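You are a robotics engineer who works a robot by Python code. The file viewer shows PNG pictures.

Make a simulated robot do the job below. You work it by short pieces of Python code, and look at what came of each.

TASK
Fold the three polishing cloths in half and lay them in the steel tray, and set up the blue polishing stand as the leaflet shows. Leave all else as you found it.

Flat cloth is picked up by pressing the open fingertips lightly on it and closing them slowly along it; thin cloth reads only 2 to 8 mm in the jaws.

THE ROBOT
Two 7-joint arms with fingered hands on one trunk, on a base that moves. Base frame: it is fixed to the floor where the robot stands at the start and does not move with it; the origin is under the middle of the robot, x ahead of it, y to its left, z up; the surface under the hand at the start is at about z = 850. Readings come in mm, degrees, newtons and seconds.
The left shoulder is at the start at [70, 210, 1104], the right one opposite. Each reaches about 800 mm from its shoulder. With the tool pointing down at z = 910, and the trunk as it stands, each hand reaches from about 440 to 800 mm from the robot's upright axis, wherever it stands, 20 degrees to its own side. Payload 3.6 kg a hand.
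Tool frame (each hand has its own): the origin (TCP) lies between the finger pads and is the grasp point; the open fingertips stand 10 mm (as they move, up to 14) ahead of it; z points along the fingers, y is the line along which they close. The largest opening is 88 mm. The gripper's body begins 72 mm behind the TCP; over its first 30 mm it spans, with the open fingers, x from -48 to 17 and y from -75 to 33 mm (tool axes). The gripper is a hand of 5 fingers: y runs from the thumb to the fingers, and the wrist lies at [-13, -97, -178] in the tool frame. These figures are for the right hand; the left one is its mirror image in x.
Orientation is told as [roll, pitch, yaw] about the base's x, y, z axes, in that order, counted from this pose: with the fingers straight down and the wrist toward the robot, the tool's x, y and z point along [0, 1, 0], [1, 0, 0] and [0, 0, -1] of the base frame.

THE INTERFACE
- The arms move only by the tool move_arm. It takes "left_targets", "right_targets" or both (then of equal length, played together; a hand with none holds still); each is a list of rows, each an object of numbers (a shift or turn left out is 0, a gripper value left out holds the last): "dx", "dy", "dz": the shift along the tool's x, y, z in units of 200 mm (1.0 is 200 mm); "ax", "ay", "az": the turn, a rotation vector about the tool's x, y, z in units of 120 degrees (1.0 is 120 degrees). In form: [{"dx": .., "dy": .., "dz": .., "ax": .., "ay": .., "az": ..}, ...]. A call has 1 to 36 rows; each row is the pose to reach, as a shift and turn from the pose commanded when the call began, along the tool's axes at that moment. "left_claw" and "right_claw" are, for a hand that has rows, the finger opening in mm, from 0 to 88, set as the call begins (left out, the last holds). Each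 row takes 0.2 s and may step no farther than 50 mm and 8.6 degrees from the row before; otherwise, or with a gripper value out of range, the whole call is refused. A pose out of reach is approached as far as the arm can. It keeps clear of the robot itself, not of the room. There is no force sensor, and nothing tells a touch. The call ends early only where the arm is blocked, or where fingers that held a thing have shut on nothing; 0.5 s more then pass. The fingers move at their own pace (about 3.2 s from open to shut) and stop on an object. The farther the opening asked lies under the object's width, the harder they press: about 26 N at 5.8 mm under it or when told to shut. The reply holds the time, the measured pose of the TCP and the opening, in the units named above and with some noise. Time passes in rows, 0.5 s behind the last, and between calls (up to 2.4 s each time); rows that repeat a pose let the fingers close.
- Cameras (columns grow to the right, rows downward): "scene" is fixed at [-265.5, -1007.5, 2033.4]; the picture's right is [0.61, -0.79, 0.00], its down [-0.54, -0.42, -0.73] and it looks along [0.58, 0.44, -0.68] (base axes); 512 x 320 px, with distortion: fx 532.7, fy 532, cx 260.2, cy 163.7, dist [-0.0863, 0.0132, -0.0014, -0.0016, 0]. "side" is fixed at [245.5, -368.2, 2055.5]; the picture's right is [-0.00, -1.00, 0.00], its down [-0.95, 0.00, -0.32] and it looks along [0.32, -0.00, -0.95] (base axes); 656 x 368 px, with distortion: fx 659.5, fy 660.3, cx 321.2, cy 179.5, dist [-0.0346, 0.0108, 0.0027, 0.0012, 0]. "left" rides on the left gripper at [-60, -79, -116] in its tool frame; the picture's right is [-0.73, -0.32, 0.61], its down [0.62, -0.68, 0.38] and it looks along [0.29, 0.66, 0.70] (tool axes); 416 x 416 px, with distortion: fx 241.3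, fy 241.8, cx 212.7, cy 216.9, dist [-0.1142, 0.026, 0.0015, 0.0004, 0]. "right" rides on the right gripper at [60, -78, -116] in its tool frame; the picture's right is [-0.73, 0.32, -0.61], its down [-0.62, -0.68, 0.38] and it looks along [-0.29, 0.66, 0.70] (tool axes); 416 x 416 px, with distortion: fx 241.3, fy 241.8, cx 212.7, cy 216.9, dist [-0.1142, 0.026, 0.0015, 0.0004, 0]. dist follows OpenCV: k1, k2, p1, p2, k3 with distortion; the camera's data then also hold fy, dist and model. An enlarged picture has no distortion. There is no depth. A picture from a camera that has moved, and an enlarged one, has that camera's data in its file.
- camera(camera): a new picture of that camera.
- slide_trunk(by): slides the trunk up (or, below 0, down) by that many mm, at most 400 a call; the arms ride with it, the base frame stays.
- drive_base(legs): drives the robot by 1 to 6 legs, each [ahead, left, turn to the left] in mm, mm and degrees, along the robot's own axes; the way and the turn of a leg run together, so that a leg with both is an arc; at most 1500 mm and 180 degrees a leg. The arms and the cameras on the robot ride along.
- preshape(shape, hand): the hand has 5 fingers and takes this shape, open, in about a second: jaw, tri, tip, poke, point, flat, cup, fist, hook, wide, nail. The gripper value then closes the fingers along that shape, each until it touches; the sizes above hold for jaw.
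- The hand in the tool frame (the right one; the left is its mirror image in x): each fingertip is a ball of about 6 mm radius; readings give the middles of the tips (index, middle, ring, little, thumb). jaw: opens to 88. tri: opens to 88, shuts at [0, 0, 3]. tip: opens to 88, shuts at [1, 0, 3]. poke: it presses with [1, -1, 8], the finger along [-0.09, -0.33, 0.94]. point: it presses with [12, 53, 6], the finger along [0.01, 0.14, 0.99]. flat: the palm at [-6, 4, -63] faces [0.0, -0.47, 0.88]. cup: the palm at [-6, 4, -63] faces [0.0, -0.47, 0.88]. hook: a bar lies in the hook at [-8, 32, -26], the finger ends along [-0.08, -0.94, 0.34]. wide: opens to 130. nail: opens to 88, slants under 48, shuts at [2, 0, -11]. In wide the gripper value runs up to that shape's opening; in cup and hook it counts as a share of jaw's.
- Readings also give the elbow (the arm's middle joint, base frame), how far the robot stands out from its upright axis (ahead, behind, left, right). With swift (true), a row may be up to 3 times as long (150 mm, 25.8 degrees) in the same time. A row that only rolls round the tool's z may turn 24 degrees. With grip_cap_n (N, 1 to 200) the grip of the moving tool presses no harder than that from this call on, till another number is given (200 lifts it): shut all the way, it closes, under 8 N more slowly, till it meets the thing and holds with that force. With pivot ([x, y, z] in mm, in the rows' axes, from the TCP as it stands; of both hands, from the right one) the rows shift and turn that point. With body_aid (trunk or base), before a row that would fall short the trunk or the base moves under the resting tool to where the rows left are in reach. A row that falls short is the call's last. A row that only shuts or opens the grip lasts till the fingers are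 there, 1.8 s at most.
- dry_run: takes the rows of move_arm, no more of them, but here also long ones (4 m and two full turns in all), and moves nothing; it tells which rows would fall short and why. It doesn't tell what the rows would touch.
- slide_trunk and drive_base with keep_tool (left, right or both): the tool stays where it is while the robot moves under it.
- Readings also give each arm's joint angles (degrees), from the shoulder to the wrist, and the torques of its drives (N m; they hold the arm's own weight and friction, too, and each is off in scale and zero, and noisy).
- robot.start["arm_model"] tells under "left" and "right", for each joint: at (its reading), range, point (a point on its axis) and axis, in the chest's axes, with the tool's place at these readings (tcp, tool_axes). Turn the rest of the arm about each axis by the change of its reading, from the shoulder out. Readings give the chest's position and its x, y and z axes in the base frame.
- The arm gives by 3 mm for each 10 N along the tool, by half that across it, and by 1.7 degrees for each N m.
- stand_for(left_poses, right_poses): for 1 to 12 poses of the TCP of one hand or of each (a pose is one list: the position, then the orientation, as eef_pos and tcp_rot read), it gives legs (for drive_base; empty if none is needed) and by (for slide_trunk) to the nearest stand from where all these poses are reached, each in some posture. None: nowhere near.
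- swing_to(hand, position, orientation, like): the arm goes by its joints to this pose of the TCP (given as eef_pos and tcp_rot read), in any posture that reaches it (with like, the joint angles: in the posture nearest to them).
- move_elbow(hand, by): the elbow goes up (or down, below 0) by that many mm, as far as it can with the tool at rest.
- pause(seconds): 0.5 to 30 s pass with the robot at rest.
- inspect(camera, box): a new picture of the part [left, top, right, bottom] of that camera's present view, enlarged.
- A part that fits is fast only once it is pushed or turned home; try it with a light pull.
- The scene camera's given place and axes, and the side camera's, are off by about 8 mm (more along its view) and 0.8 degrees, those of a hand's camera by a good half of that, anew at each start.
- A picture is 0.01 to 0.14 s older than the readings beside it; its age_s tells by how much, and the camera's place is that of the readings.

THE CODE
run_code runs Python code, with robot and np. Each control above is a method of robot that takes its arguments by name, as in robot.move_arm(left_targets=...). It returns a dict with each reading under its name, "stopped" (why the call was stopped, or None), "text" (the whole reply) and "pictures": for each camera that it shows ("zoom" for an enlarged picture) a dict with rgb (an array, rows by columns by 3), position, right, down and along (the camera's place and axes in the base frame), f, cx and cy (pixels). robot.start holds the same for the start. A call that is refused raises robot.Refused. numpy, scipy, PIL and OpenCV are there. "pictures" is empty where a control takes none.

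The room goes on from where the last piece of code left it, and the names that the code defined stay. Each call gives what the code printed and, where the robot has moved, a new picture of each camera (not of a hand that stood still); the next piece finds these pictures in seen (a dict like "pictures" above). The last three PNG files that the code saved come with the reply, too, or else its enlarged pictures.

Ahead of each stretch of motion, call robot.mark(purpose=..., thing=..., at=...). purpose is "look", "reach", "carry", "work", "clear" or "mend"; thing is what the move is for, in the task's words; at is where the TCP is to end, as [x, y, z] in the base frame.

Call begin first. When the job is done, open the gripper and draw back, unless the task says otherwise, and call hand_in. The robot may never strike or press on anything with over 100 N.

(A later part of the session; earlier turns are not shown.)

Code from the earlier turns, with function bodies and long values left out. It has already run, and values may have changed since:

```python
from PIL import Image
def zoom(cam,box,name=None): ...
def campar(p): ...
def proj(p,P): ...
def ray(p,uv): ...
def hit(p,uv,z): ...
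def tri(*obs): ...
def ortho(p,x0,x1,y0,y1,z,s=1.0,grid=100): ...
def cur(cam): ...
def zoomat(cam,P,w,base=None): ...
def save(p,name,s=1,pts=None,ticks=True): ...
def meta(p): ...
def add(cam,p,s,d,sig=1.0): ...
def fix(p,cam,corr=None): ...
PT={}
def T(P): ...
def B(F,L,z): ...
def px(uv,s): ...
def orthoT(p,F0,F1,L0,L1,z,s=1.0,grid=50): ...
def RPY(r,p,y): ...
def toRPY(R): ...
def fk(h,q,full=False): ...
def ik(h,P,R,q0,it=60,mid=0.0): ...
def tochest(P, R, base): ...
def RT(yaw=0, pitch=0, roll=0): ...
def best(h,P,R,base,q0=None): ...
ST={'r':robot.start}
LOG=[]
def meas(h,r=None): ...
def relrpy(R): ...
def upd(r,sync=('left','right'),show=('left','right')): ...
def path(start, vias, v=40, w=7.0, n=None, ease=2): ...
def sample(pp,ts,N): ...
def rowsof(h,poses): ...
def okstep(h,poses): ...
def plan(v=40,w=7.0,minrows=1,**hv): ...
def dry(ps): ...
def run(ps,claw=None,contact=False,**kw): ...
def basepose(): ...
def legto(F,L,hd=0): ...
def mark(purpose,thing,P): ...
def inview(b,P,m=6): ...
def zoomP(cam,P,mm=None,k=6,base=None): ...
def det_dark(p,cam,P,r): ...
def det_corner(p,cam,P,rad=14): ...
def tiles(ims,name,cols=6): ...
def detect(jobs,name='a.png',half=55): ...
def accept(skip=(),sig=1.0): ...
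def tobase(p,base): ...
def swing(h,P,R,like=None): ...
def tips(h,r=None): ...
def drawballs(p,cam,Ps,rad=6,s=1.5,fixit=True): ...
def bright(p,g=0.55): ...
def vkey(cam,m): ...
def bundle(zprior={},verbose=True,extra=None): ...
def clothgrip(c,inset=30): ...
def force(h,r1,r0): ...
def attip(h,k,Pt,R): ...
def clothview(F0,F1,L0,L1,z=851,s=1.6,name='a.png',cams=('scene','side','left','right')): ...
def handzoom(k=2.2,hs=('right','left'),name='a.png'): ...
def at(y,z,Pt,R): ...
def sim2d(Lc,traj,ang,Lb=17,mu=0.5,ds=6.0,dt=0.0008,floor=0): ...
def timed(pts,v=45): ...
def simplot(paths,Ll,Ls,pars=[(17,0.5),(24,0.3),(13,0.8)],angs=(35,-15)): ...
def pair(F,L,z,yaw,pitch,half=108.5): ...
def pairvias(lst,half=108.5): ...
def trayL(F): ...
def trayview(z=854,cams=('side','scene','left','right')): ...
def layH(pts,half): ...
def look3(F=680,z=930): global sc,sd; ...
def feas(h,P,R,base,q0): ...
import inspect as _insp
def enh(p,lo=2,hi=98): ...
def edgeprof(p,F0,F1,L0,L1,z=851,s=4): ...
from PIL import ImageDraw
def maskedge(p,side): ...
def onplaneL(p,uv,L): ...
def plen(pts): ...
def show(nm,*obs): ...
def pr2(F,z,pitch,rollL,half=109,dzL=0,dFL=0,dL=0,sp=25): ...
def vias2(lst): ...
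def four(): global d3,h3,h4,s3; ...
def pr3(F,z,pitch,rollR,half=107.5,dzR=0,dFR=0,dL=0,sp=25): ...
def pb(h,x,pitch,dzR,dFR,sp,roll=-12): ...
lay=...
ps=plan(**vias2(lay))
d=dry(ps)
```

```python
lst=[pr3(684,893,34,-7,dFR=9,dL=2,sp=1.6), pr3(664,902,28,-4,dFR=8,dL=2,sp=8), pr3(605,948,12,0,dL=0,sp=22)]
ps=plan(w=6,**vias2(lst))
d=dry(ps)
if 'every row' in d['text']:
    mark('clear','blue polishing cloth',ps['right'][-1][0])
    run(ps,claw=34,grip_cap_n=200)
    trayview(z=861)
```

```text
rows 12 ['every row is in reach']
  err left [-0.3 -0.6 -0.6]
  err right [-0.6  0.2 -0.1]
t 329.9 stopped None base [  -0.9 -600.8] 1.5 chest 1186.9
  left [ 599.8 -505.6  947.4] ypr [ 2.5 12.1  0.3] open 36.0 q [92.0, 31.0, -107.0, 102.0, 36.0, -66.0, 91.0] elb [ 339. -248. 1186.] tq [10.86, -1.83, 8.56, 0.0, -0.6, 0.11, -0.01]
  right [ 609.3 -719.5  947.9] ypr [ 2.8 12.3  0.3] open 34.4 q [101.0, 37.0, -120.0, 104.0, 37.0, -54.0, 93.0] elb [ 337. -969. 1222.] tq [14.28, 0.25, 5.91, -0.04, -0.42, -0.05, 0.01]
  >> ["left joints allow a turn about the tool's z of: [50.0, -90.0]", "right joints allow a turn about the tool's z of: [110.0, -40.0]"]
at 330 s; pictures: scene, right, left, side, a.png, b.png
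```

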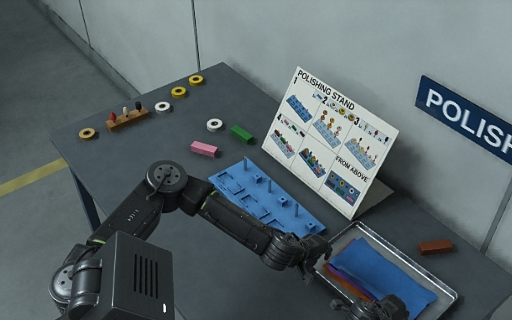

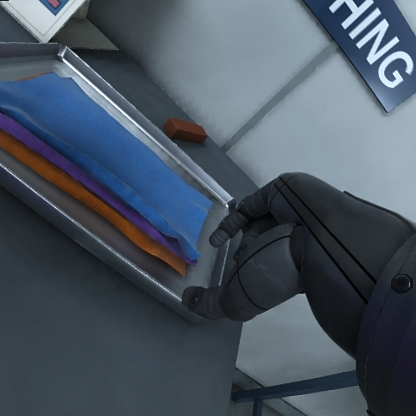

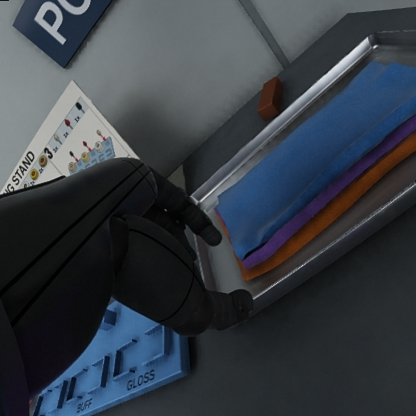

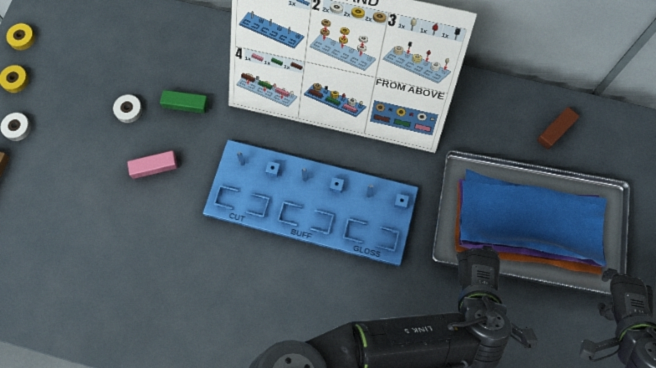

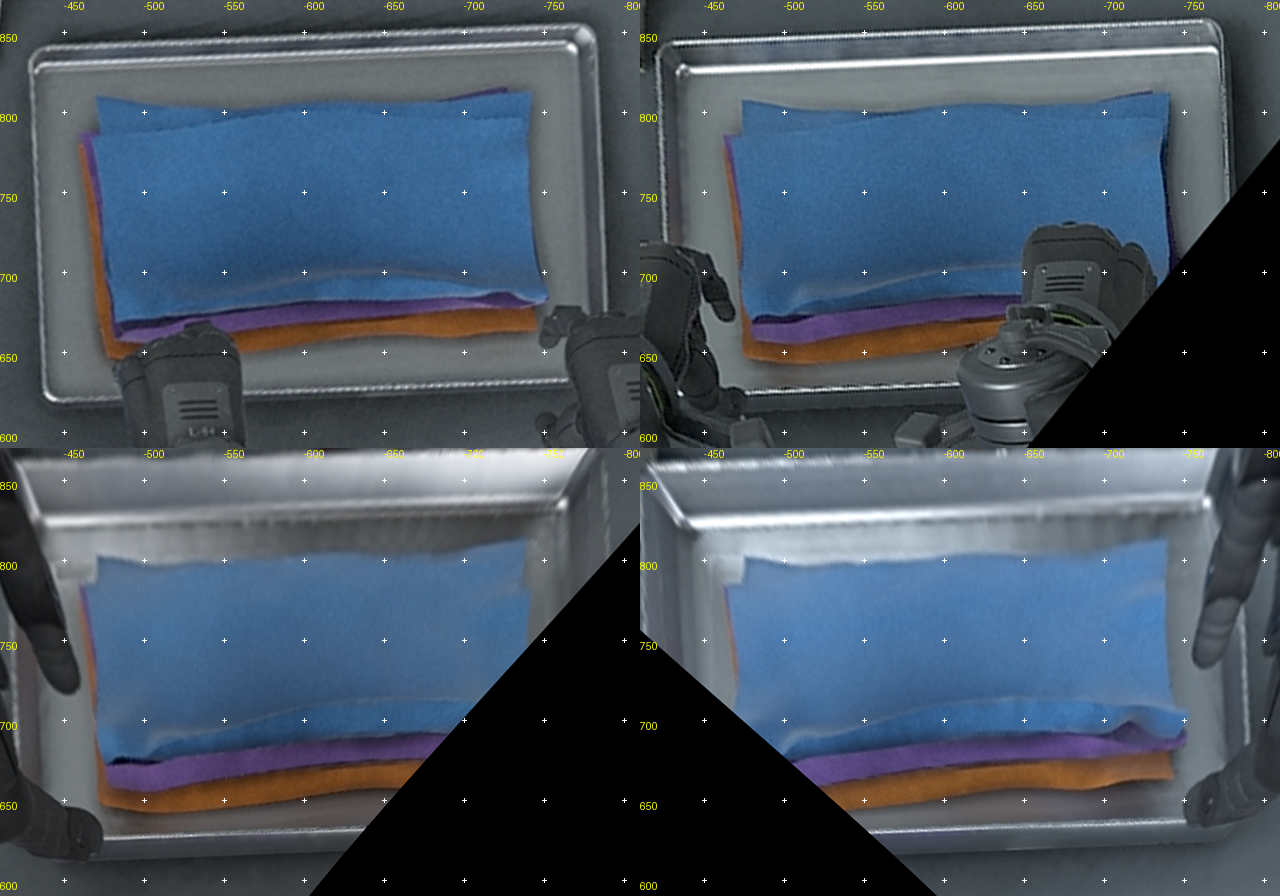

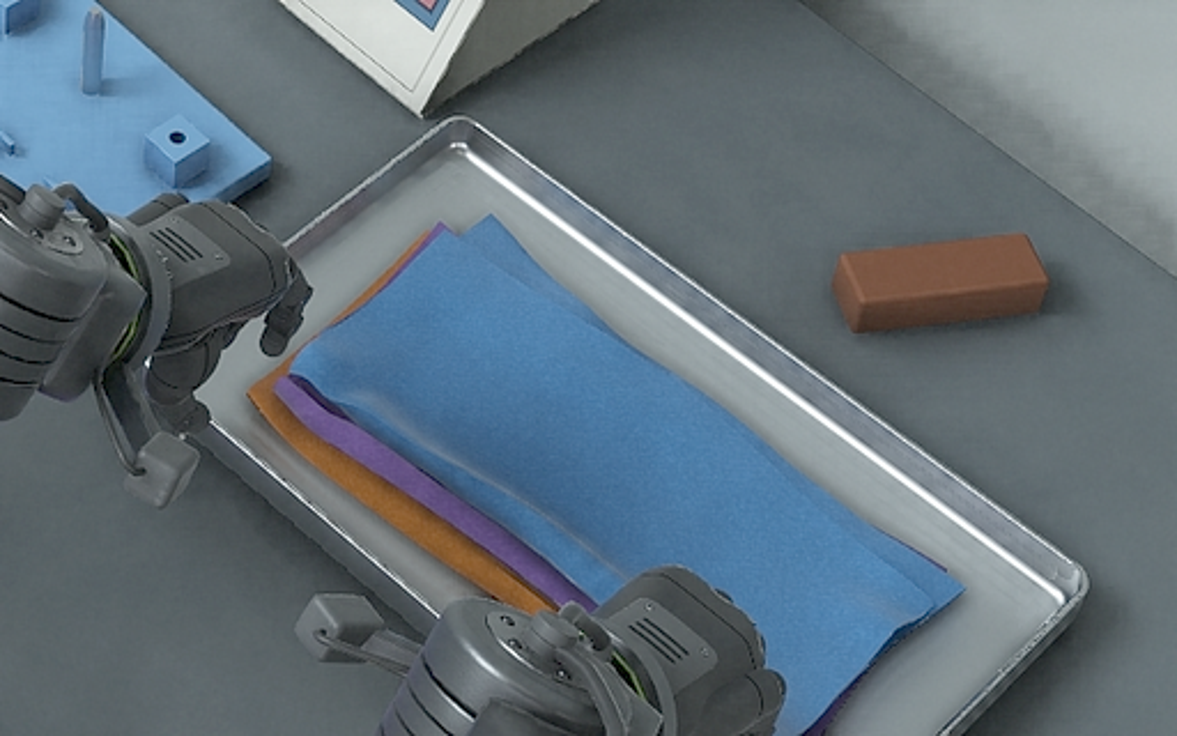

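```python
C=B(690,-610,875)
ims=[]
for c in ('left','right'):
    p=zoomP(c,C,k=2.0); ims.append(Image.fromarray(bright(p,0.6)['rgb']).resize((640,640),Image.LANCZOS))
tiles(ims,'a.png',2)
p=zoom('side',[225,0,485,146]); save(p,'b.png',2)
p=zoomP('scene',B(870,-200,1000),k=3); save(p,'c.png',2.3)
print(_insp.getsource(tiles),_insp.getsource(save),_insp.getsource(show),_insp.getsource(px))
```

```text
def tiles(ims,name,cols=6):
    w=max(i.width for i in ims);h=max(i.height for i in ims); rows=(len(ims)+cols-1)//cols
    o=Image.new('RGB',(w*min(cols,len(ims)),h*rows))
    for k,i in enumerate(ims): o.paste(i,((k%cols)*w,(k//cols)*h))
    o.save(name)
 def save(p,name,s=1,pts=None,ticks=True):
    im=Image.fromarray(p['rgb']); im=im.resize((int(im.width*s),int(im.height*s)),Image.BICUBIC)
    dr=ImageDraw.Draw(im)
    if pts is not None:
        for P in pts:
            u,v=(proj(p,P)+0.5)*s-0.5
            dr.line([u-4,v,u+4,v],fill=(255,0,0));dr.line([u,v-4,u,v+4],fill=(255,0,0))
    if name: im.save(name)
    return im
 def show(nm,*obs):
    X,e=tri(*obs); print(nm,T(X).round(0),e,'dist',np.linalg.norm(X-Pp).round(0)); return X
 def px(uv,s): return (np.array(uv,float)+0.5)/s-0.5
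at 330 s; pictures: a.png, b.png, c.png
```

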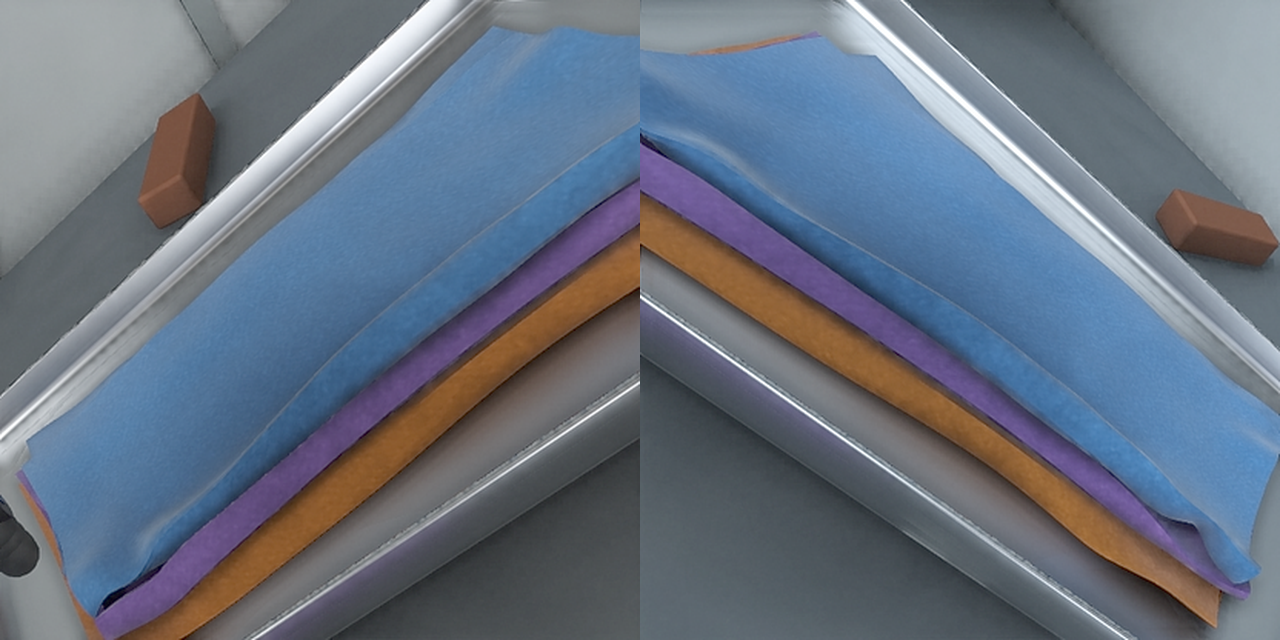

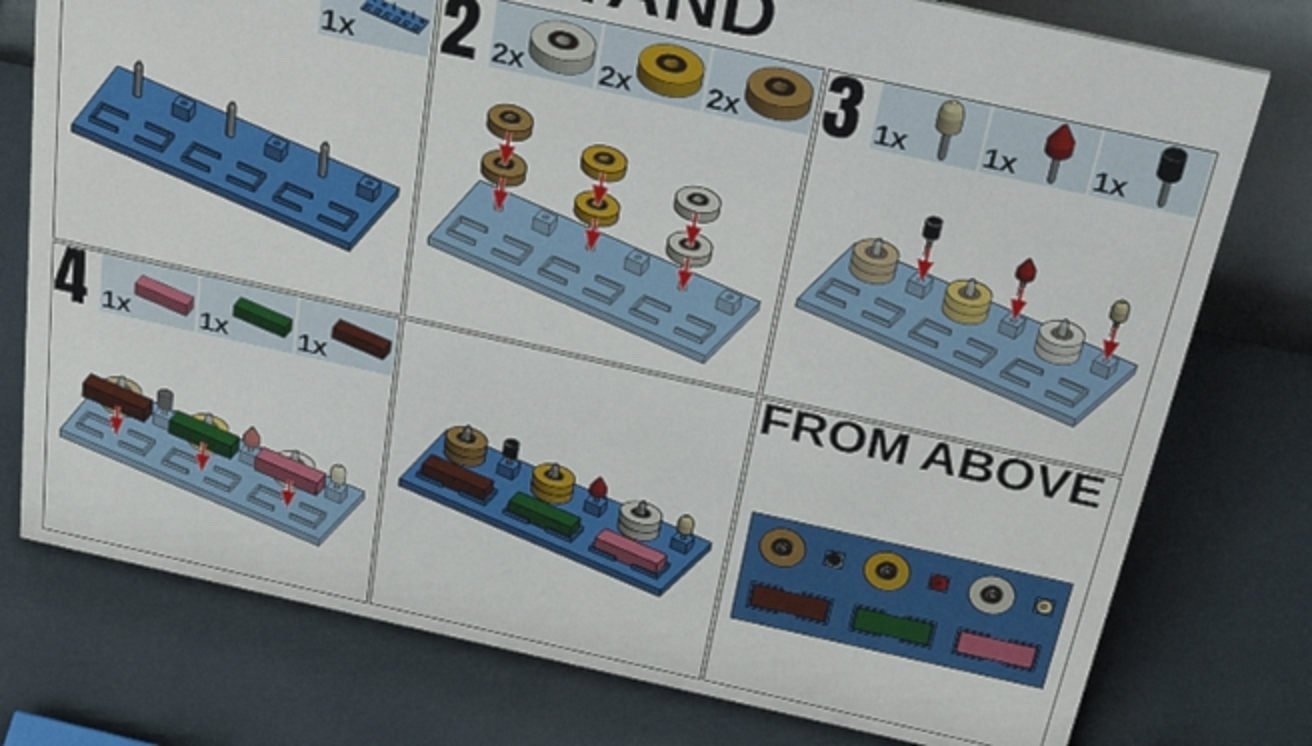

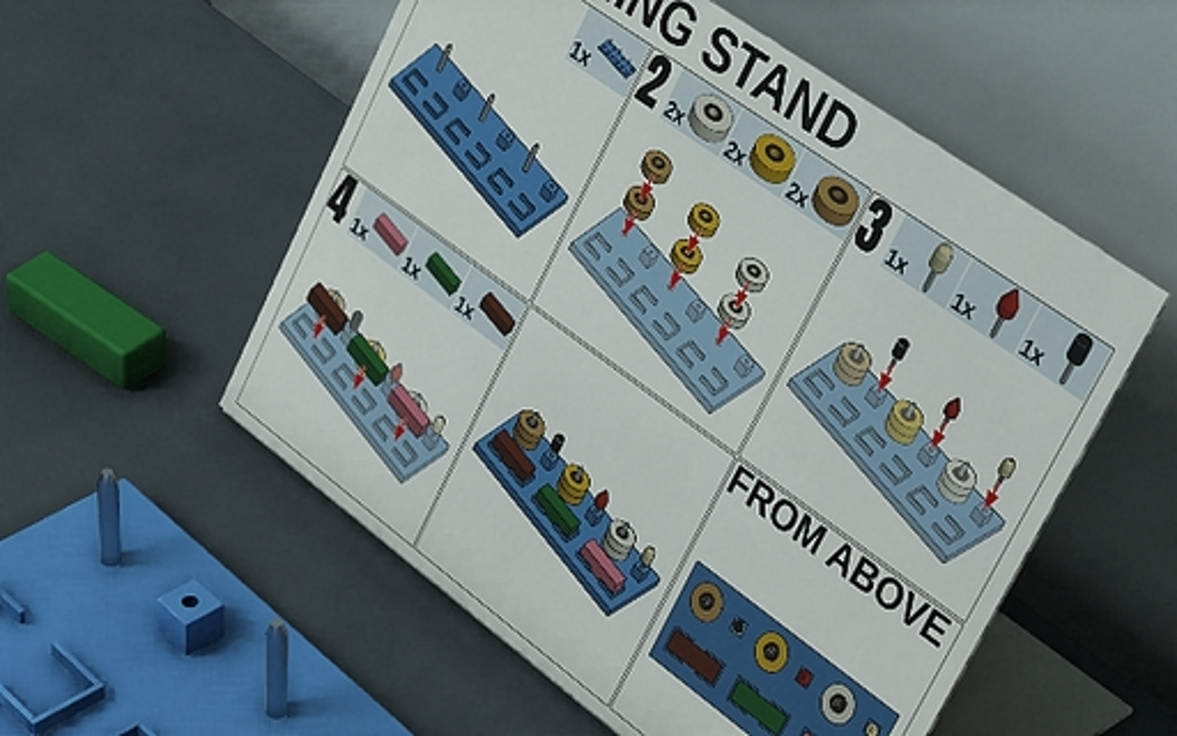

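```python
print(robot.start['text'][:2500])
print(ST['r']['text'])
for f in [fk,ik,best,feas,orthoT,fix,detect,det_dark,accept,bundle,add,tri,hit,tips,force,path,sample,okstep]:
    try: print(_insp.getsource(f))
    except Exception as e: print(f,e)
print({k:T(v).round(1).tolist() for k,v in PT.items()})
pp=None
for l in LOG:
    x,y,hd=l['robot x, y, heading']; b=(T([x,y,0])[:2].round(0).tolist(),round(hd+13.5))
    if pp is None or np.abs(np.array(b[0])-pp[0]).max()>5 or abs(b[1]-pp[1])>1: print(l['time_s'],tprev if pp else None,b,l['stopped'],[v for k,v in l.items() if 'stands' in k])
    pp=b; tprev=l['time_s']
```

```text
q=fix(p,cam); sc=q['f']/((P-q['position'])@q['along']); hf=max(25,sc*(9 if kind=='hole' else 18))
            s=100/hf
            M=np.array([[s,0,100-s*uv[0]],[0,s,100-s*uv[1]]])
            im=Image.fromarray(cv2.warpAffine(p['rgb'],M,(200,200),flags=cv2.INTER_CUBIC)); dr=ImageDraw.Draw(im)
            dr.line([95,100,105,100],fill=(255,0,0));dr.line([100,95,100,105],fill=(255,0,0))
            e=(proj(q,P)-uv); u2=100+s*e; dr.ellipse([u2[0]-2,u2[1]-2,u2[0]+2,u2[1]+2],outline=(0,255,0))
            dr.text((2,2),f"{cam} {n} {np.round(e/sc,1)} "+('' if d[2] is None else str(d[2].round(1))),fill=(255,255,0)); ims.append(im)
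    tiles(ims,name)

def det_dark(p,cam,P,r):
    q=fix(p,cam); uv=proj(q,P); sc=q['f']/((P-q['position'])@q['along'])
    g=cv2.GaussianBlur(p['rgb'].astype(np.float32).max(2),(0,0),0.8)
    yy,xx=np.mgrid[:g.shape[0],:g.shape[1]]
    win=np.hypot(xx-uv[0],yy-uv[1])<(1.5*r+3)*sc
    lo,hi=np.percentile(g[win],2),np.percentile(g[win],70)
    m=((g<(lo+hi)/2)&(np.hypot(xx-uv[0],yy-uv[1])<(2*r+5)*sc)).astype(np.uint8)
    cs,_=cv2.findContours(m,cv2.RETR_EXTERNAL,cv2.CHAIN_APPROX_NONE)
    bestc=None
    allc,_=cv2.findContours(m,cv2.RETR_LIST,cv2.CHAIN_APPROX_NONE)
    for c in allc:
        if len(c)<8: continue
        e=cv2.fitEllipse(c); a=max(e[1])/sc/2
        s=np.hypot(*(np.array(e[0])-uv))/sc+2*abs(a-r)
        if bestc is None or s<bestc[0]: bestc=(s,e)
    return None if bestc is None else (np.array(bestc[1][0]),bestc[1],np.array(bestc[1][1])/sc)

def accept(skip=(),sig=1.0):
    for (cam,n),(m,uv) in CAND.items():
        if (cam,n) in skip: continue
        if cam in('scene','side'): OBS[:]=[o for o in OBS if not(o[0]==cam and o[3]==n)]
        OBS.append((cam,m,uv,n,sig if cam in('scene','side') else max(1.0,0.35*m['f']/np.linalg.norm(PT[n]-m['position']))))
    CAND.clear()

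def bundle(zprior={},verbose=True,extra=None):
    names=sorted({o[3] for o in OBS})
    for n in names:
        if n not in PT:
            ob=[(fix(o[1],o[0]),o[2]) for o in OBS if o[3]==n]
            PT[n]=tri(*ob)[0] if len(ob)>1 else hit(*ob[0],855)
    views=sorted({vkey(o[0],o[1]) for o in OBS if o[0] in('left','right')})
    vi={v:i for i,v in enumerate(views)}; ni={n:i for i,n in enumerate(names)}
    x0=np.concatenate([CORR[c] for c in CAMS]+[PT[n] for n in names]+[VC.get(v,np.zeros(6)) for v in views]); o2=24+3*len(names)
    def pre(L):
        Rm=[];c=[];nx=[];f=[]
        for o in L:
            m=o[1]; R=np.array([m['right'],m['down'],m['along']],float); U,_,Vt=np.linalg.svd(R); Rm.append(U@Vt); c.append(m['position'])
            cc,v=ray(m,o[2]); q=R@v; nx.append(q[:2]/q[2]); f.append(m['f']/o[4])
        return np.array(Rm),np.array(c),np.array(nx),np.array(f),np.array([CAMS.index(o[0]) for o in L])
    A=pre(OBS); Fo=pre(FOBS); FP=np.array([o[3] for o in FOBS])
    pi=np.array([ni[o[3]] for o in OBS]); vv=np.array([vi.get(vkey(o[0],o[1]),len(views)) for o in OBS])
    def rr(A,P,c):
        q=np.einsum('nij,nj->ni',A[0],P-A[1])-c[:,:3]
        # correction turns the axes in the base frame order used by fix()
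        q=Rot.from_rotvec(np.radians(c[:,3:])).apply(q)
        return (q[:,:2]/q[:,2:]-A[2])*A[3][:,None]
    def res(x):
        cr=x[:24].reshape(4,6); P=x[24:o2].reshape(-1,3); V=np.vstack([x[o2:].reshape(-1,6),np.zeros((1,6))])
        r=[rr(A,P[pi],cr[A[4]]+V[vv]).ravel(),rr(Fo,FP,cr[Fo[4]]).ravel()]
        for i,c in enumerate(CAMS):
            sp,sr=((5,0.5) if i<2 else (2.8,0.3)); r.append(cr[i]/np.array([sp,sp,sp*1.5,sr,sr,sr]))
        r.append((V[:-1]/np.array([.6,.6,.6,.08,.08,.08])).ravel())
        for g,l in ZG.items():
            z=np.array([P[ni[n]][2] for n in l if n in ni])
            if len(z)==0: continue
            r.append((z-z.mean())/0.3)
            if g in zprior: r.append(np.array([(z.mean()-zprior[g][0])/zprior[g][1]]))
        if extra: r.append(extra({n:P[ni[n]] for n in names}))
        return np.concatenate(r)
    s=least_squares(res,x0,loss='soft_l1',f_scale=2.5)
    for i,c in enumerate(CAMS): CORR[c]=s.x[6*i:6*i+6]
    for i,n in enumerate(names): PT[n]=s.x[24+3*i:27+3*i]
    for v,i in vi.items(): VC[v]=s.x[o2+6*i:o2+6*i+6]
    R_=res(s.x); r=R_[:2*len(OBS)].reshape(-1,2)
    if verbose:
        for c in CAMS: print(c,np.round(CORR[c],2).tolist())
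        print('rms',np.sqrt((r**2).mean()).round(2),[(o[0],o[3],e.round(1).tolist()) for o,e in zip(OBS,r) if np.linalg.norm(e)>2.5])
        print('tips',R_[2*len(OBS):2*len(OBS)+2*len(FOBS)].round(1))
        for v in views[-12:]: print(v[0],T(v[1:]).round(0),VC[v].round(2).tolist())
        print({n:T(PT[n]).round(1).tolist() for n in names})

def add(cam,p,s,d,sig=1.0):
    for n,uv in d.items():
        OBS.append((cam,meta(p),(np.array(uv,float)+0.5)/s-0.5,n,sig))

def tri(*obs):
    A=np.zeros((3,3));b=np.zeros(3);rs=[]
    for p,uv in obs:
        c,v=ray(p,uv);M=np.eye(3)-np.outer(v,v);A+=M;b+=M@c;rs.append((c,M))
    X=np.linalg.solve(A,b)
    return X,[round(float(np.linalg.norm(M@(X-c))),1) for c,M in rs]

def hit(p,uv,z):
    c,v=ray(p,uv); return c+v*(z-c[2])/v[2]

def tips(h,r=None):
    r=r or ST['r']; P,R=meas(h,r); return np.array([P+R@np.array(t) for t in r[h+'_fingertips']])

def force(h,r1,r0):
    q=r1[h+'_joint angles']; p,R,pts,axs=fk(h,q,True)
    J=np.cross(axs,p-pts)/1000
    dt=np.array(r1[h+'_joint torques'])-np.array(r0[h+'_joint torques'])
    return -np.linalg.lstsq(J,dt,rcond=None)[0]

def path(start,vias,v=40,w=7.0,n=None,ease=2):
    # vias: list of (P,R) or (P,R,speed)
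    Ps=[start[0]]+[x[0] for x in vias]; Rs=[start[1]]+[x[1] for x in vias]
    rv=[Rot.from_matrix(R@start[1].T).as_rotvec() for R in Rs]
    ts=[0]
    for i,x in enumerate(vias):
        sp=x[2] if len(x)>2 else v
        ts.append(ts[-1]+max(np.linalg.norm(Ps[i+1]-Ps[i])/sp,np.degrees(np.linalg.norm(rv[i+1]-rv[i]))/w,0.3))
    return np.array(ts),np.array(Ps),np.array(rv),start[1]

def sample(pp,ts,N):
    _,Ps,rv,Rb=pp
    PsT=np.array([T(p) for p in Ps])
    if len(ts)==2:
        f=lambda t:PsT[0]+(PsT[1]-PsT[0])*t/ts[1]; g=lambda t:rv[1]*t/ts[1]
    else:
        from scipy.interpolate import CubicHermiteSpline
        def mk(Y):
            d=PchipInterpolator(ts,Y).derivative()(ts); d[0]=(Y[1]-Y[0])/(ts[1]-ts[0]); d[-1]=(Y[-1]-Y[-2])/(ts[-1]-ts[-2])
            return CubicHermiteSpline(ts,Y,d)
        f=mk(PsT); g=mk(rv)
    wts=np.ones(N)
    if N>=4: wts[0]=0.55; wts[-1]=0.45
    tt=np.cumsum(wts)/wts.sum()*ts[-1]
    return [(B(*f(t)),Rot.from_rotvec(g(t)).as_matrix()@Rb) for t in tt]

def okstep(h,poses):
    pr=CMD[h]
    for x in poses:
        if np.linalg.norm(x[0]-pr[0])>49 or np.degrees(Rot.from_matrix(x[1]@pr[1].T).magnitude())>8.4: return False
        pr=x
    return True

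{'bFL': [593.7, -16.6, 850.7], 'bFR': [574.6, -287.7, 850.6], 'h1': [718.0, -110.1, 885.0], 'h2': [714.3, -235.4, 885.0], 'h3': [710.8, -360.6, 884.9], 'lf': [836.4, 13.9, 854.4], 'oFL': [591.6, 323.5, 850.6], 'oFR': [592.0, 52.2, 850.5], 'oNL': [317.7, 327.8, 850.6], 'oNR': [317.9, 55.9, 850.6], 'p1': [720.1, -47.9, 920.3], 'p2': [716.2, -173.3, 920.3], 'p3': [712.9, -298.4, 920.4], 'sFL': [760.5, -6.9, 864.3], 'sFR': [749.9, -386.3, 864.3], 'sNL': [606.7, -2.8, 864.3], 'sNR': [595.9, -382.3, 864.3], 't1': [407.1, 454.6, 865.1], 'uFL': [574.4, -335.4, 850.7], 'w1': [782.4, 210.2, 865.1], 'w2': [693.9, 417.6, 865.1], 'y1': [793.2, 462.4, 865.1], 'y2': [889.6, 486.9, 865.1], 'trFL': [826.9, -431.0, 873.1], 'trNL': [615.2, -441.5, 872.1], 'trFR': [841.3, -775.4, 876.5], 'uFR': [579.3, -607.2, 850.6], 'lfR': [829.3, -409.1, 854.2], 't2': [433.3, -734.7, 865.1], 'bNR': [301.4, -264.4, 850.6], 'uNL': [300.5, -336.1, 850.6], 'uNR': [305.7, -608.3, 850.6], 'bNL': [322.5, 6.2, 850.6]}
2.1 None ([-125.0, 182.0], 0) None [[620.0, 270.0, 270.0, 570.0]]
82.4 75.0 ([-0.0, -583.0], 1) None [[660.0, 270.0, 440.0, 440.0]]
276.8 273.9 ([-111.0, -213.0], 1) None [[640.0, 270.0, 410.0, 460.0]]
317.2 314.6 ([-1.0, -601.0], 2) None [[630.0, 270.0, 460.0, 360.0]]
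at 330 s; pictures: none, as the robot has not moved
```

```python
ps_=zoomP('scene',B(555,440,880),k=6); save(bright(ps_,0.7),'a.png',2.3); PBS=ps_
p=cur('scene'); save(bright(p,0.6),'b.png',2.3)
p=zoomP('side',B(640,-190,868),k=2.7); save(bright(p,0.8),'c.png',1.9)
```

```text
at 330 s; pictures: a.png, b.png, c.png
```

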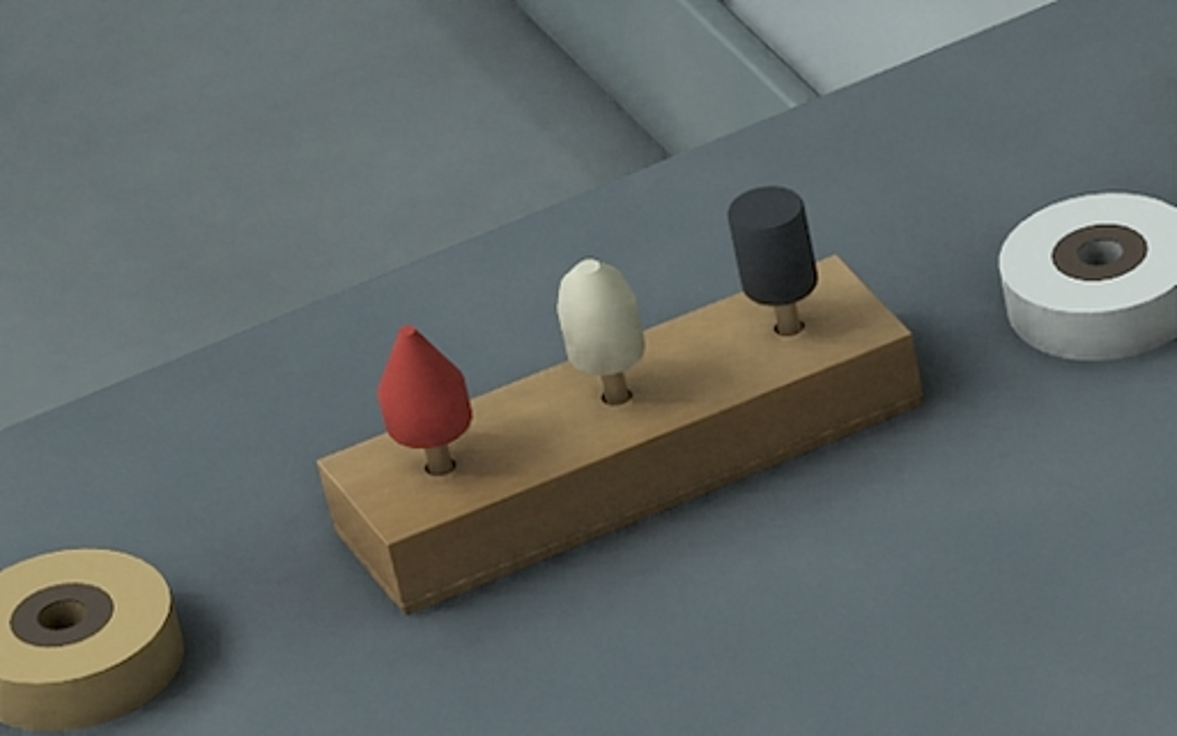

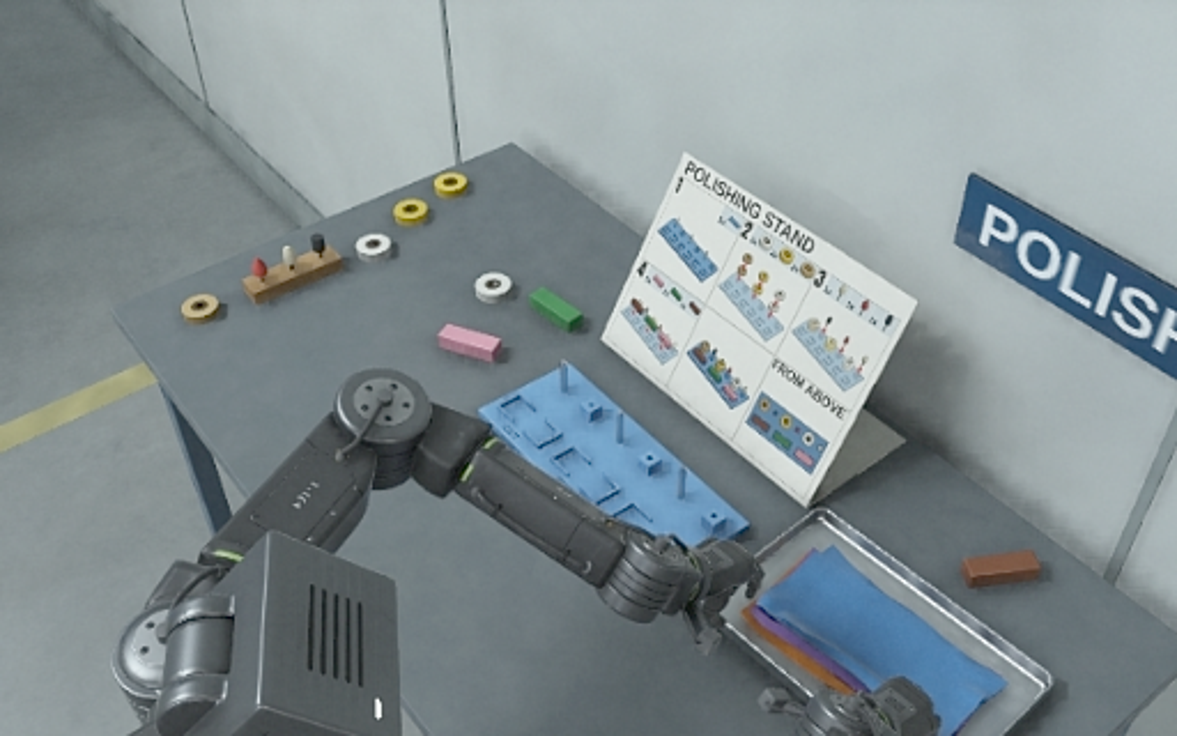

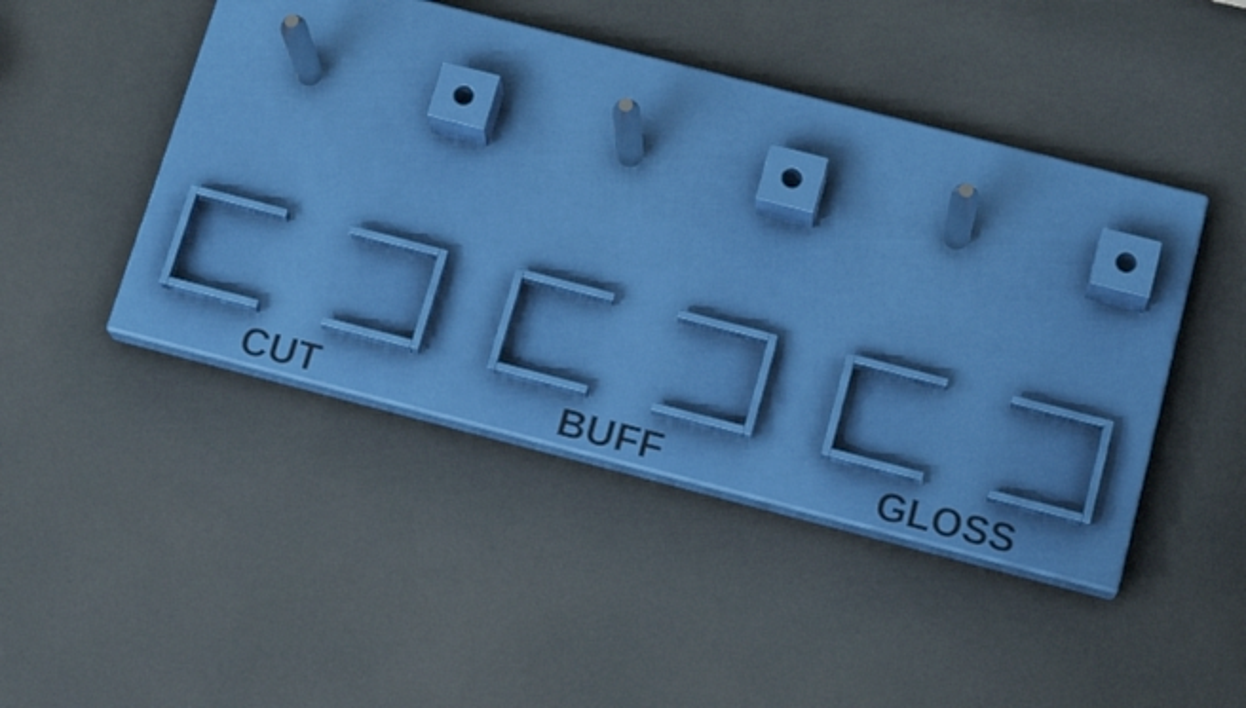

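```python
sp=robot.start['pictures']
ims=[save(bright(sp['scene'],0.55),None,1.6),save(bright(sp['side'],0.55),None,1.25),save(bright(sp['left'],0.55),None,1.23),save(bright(sp['right'],0.55),None,1.23)]
tiles(ims,'a.png',2)
p=zoom('scene',[0,170,240,320]); PCH=p; save(bright(p,0.5),'b.png',2.3)
p=zoom('right',[200,200,416,416]); save(bright(p,0.5),'c.png',2)
```

```text
at 330 s; pictures: a.png, b.png, c.png
```

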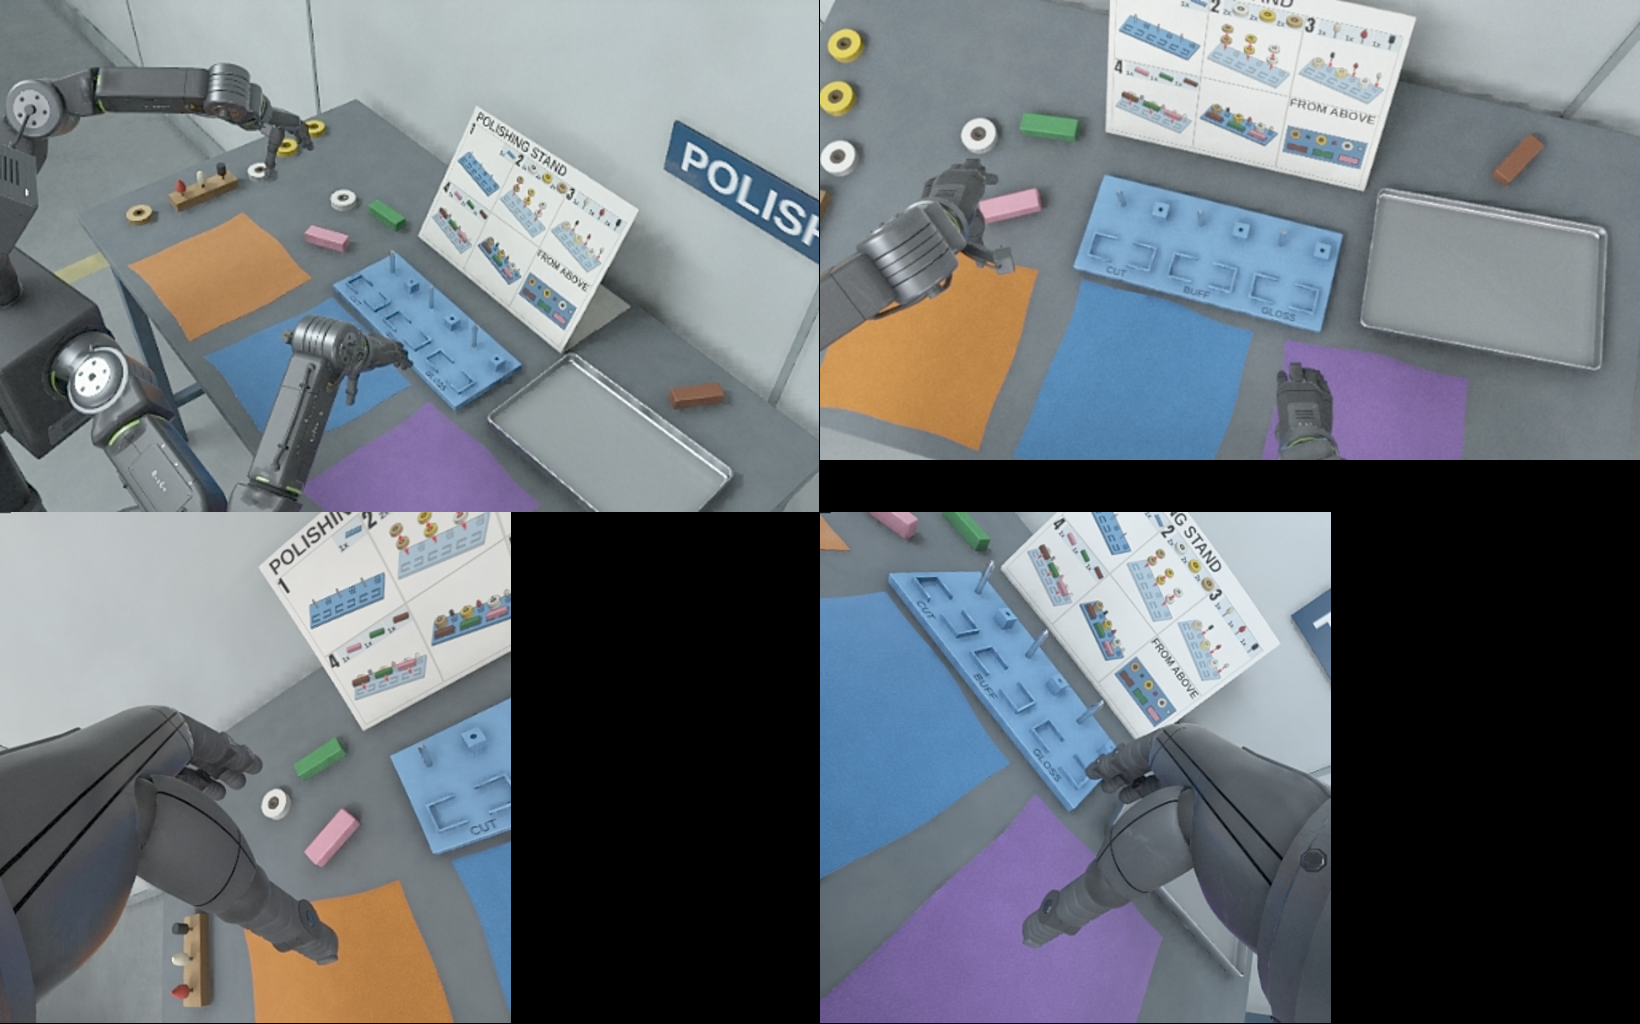

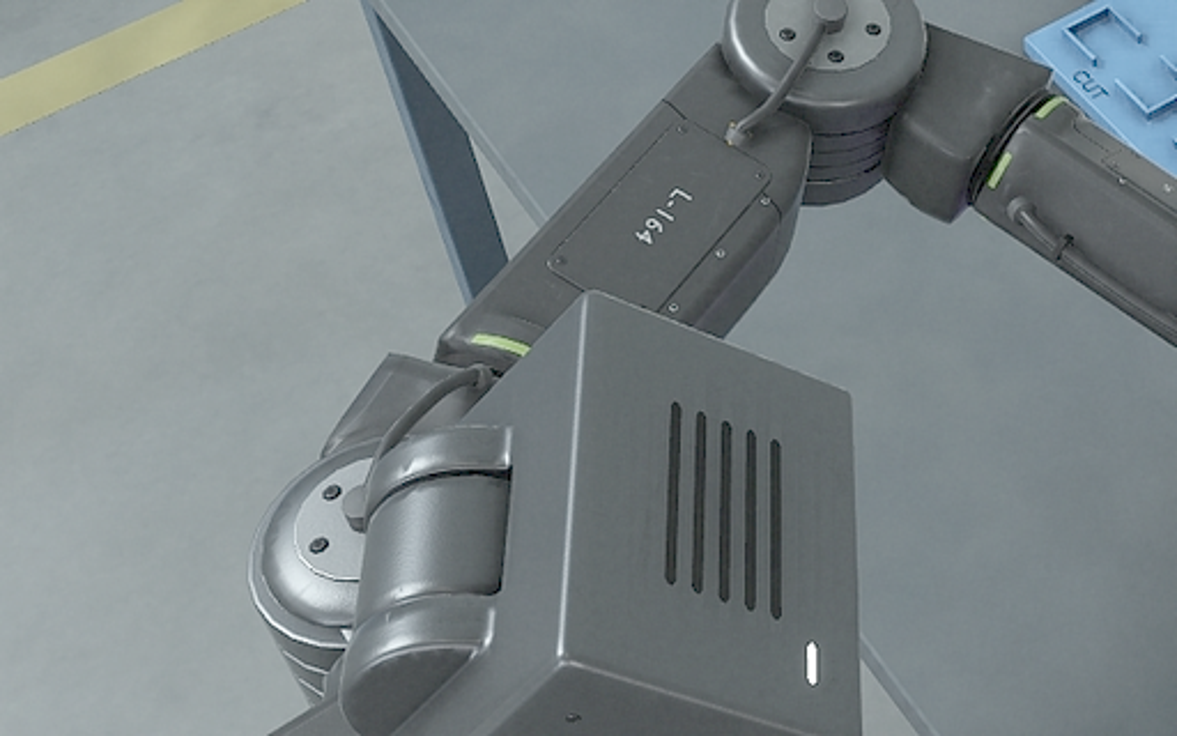

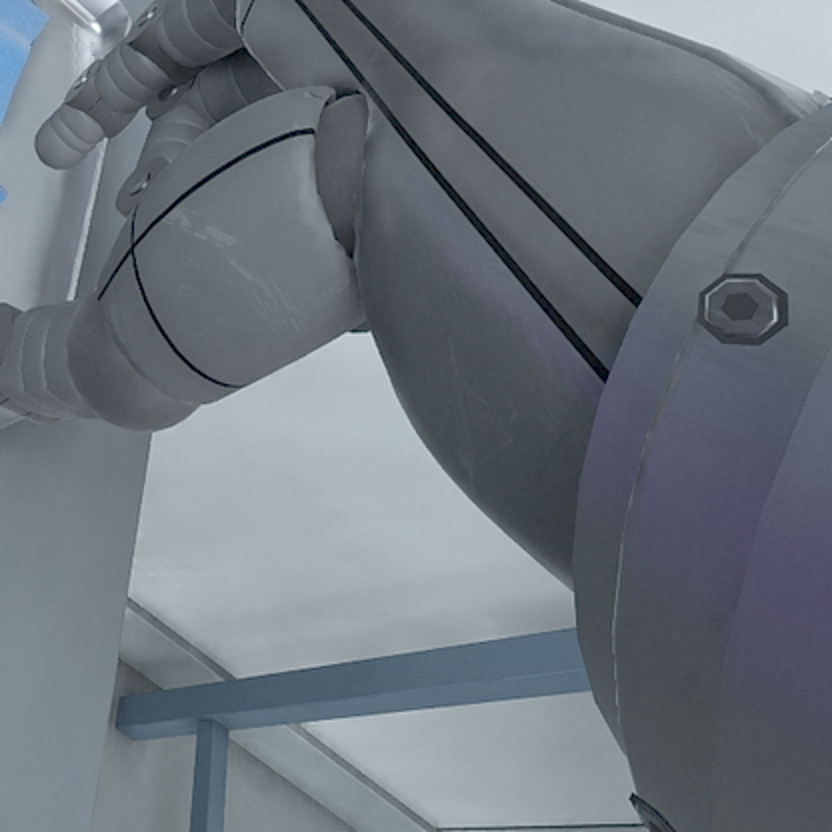

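```python
p=fix(sp['scene'],'scene')
def hity(uv,y):
    c,v=ray(p,uv); return (c+v*(y-c[1])/v[1]).round(0)
im=Image.fromarray(bright(sp['scene'],0.45)['rgb']).crop((0,100,180,320)).resize((720,880),Image.BICUBIC)
dr=ImageDraw.Draw(im)
def seg(A,Bb,col):
    a=(proj(p,np.array(A,float))+0.5-[0,100])*4; b=(proj(p,np.array(Bb,float))+0.5-[0,100])*4; dr.line([*a,*b],fill=col)
seg([0,0,300],[0,0,1400],(255,0,0))
for z in (850,1104):
    for x in (100,200): seg([x,-130,z],[x,130,z],(0,255,0) if z==850 else (255,255,0))
    seg([-100,-130,z],[200,-130,z],(0,255,0) if z==850 else (255,255,0))
im.save('a.png')
for y in (-110,-140):
    print(y,[hity(np.array(u)/1.6-[0,0],y).tolist() for u in [(103,303),(0,372),(35,459)]])
print(hity(np.array([35,505])/1.6,0),hity(np.array([5,450])/1.6,0))
```

```text
-110 [[147.0, -110.0, 1150.0], [-27.0, -110.0, 1156.0], [-41.0, -110.0, 966.0]]
-140 [[133.0, -140.0, 1179.0], [-35.0, -140.0, 1185.0], [-49.0, -140.0, 1002.0]]
[-52.   0. 738.] [-48.   0. 900.]
at 330 s; pictures: a.png
```

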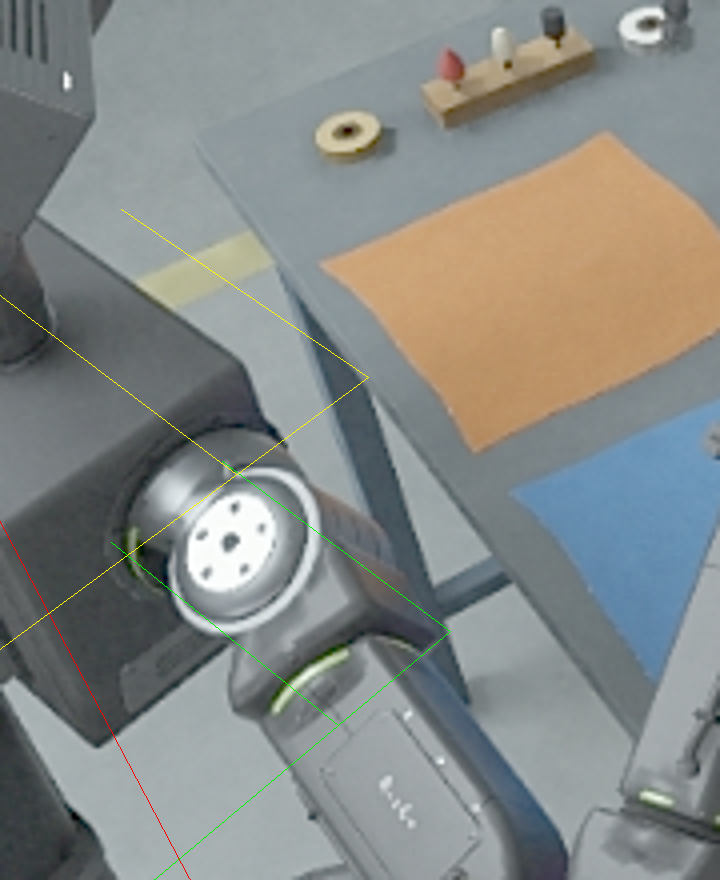

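```python
p=fix(PBS,'scene'); s=2.3
Xb=hit(p,px((405,612),s),850); 
def zon(p,uv,X):
    c,v=ray(p,uv); t=((X-c)[:2]@v[:2])/(v[:2]@v[:2]); Y=c+v*t; return Y[2],np.linalg.norm((Y-X)[:2])
zt=zon(p,px((391,543),s),Xb); print(T(Xb),zt)
Xb2=hit(p,px((923,403),s),850); print(T(Xb2),zon(p,px((912,334),s),Xb2))
ZB=zt[0]
for n,uv in dict(kr=(440,466),kc=(617,396),kb=(789,328)).items():
    PT[n]=hit(p,px(uv,s),ZB); print(n,T(PT[n]).round(1))
for uv in [(317,461),(391,543),(912,334),(836,256)]: print(T(hit(p,px(uv,s),ZB)).round(1))
print('red top',zon(p,px((408,330),s),PT['kr']),'cream top',zon(p,px((589,266),s),PT['kc']),'black top',zon(p,px((766,207),s),PT['kb']))
print('scale',p['f']*s/((PT['kc']-p['position'])@p['along']))
ims=[]
for C,z in [((680,125),875),((822,105),875),((940,-632),875)]:
    for c in('side','scene'):
        q=fix(bright(zoomP(c,B(*C,862),k=6),0.7),c); ims.append(orthoT(q,C[0]-65,C[0]+65,C[1]-65,C[1]+65,z,3.5,grid=20))
tiles([ims[i] for i in (0,2,4,1,3,5)],'a.png',3)
ims=[]
for C in [(648,-66),(644,-191),(641,-316)]:
    for c in('side','scene'):
        q=fix(bright(zoomP(c,B(*C,868),k=6),0.7),c); ims.append(orthoT(q,C[0]-40,C[0]+40,C[1]-65,C[1]+65,871,4,grid=20))
tiles([ims[i] for i in (0,2,4,1,3,5)],'b.png',3)
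seen_=set()
for l in LOG:
    for h in('left','right'):
        k=(l[h+'_shape'],round(l[h+'_opening']/4))
        if k not in seen_ and l[h+'_opening']>10: seen_.add(k); print(h,l[h+'_shape'],l[h+'_opening'],l[h+'_fingertips'][0],l[h+'_fingertips'][1],l[h+'_fingertips'][4])
```

```text
[482.2 417.7 850. ] (np.float64(872.6302171367774), np.float64(0.8688745481417108))
[631.1 409.  850. ] (np.float64(872.971707827649), np.float64(0.4999488228215605))
kr [507.9 438.3 872.6]
kc [558.  435.4 872.6]
kb [607.8 432.5 872.6]
[484.2 460.7 872.6]
[483.1 417.4 872.6]
[631.7 409.2 872.6]
[633.6 452.6 872.6]
red top (np.float64(916.6954067816737), np.float64(0.3682985029312246)) cream top (np.float64(914.943414641162), np.float64(0.26351361784141153)) black top (np.float64(912.1659266884208), np.float64(0.35402960473033135))
scale 3.7991048099065634
left jaw 87.6 [-5.1, 48.6, 1.9] [9.0, 49.8, 2.7] [-0.2, -50.8, 0.9]
left jaw 64.3 [-4.9, 37.6, 2.8] [9.0, 37.9, 3.2] [-0.4, -39.1, 2.2]
left jaw 67.1 [-4.3, 39.2, 3.1] [8.5, 38.5, 4.0] [-0.7, -40.7, 2.1]
left tip 75.7 [0.7, 48.2, 1.8] [8.2, -3.0, -37.8] [-0.2, -41.2, 3.0]
left tip 65.0 [-0.4, 36.2, 4.2] [8.1, -3.7, -38.7] [-0.1, -38.1, 2.7]
right tip 81.9 [1.3, 49.6, 2.1] [-6.6, -3.2, -34.9] [0.4, -50.0, 0.9]
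left tip 61.7 [0.1, 36.0, 3.1] [8.1, -3.7, -38.7] [-0.1, -38.1, 2.7]
left tip 13.9 [-2.0, 1.9, 0.7] [6.8, -2.7, -47.0] [-0.1, -15.7, 0.9]
left tip 58.0 [0.3, 36.4, 3.3] [8.0, -2.9, -39.8] [-0.3, -36.2, 2.6]
right tip 15.3 [3.7, 1.5, -0.2] [-6.9, -3.0, -48.2] [0.9, -11.0, 0.6]
left tip 33.0 [-0.2, 21.4, 2.3] [7.5, -2.8, -39.8] [0.2, -22.9, 3.2]
left tip 23.7 [0.1, 17.6, 2.6] [7.5, -2.8, -39.8] [0.0, -17.1, 1.3]
right tip 18.5 [0.7, 15.3, 4.2] [-7.3, -3.1, -38.4] [0.7, -15.6, 2.4]
left tip 28.1 [-0.5, 19.1, 3.2] [7.2, -3.0, -40.1] [-0.5, -19.4, 1.8]
left tip 40.9 [0.4, 27.1, 3.8] [6.9, -2.3, -40.1] [0.2, -26.6, 2.6]
right tip 42.4 [0.1, 27.6, 4.0] [-6.9, -2.8, -39.7] [-1.3, -28.2, 3.0]
right tip 34.9 [0.9, 22.8, 3.7] [-7.6, -2.9, -40.2] [0.0, -23.9, 1.3]
at 330 s; pictures: a.png, b.png
```

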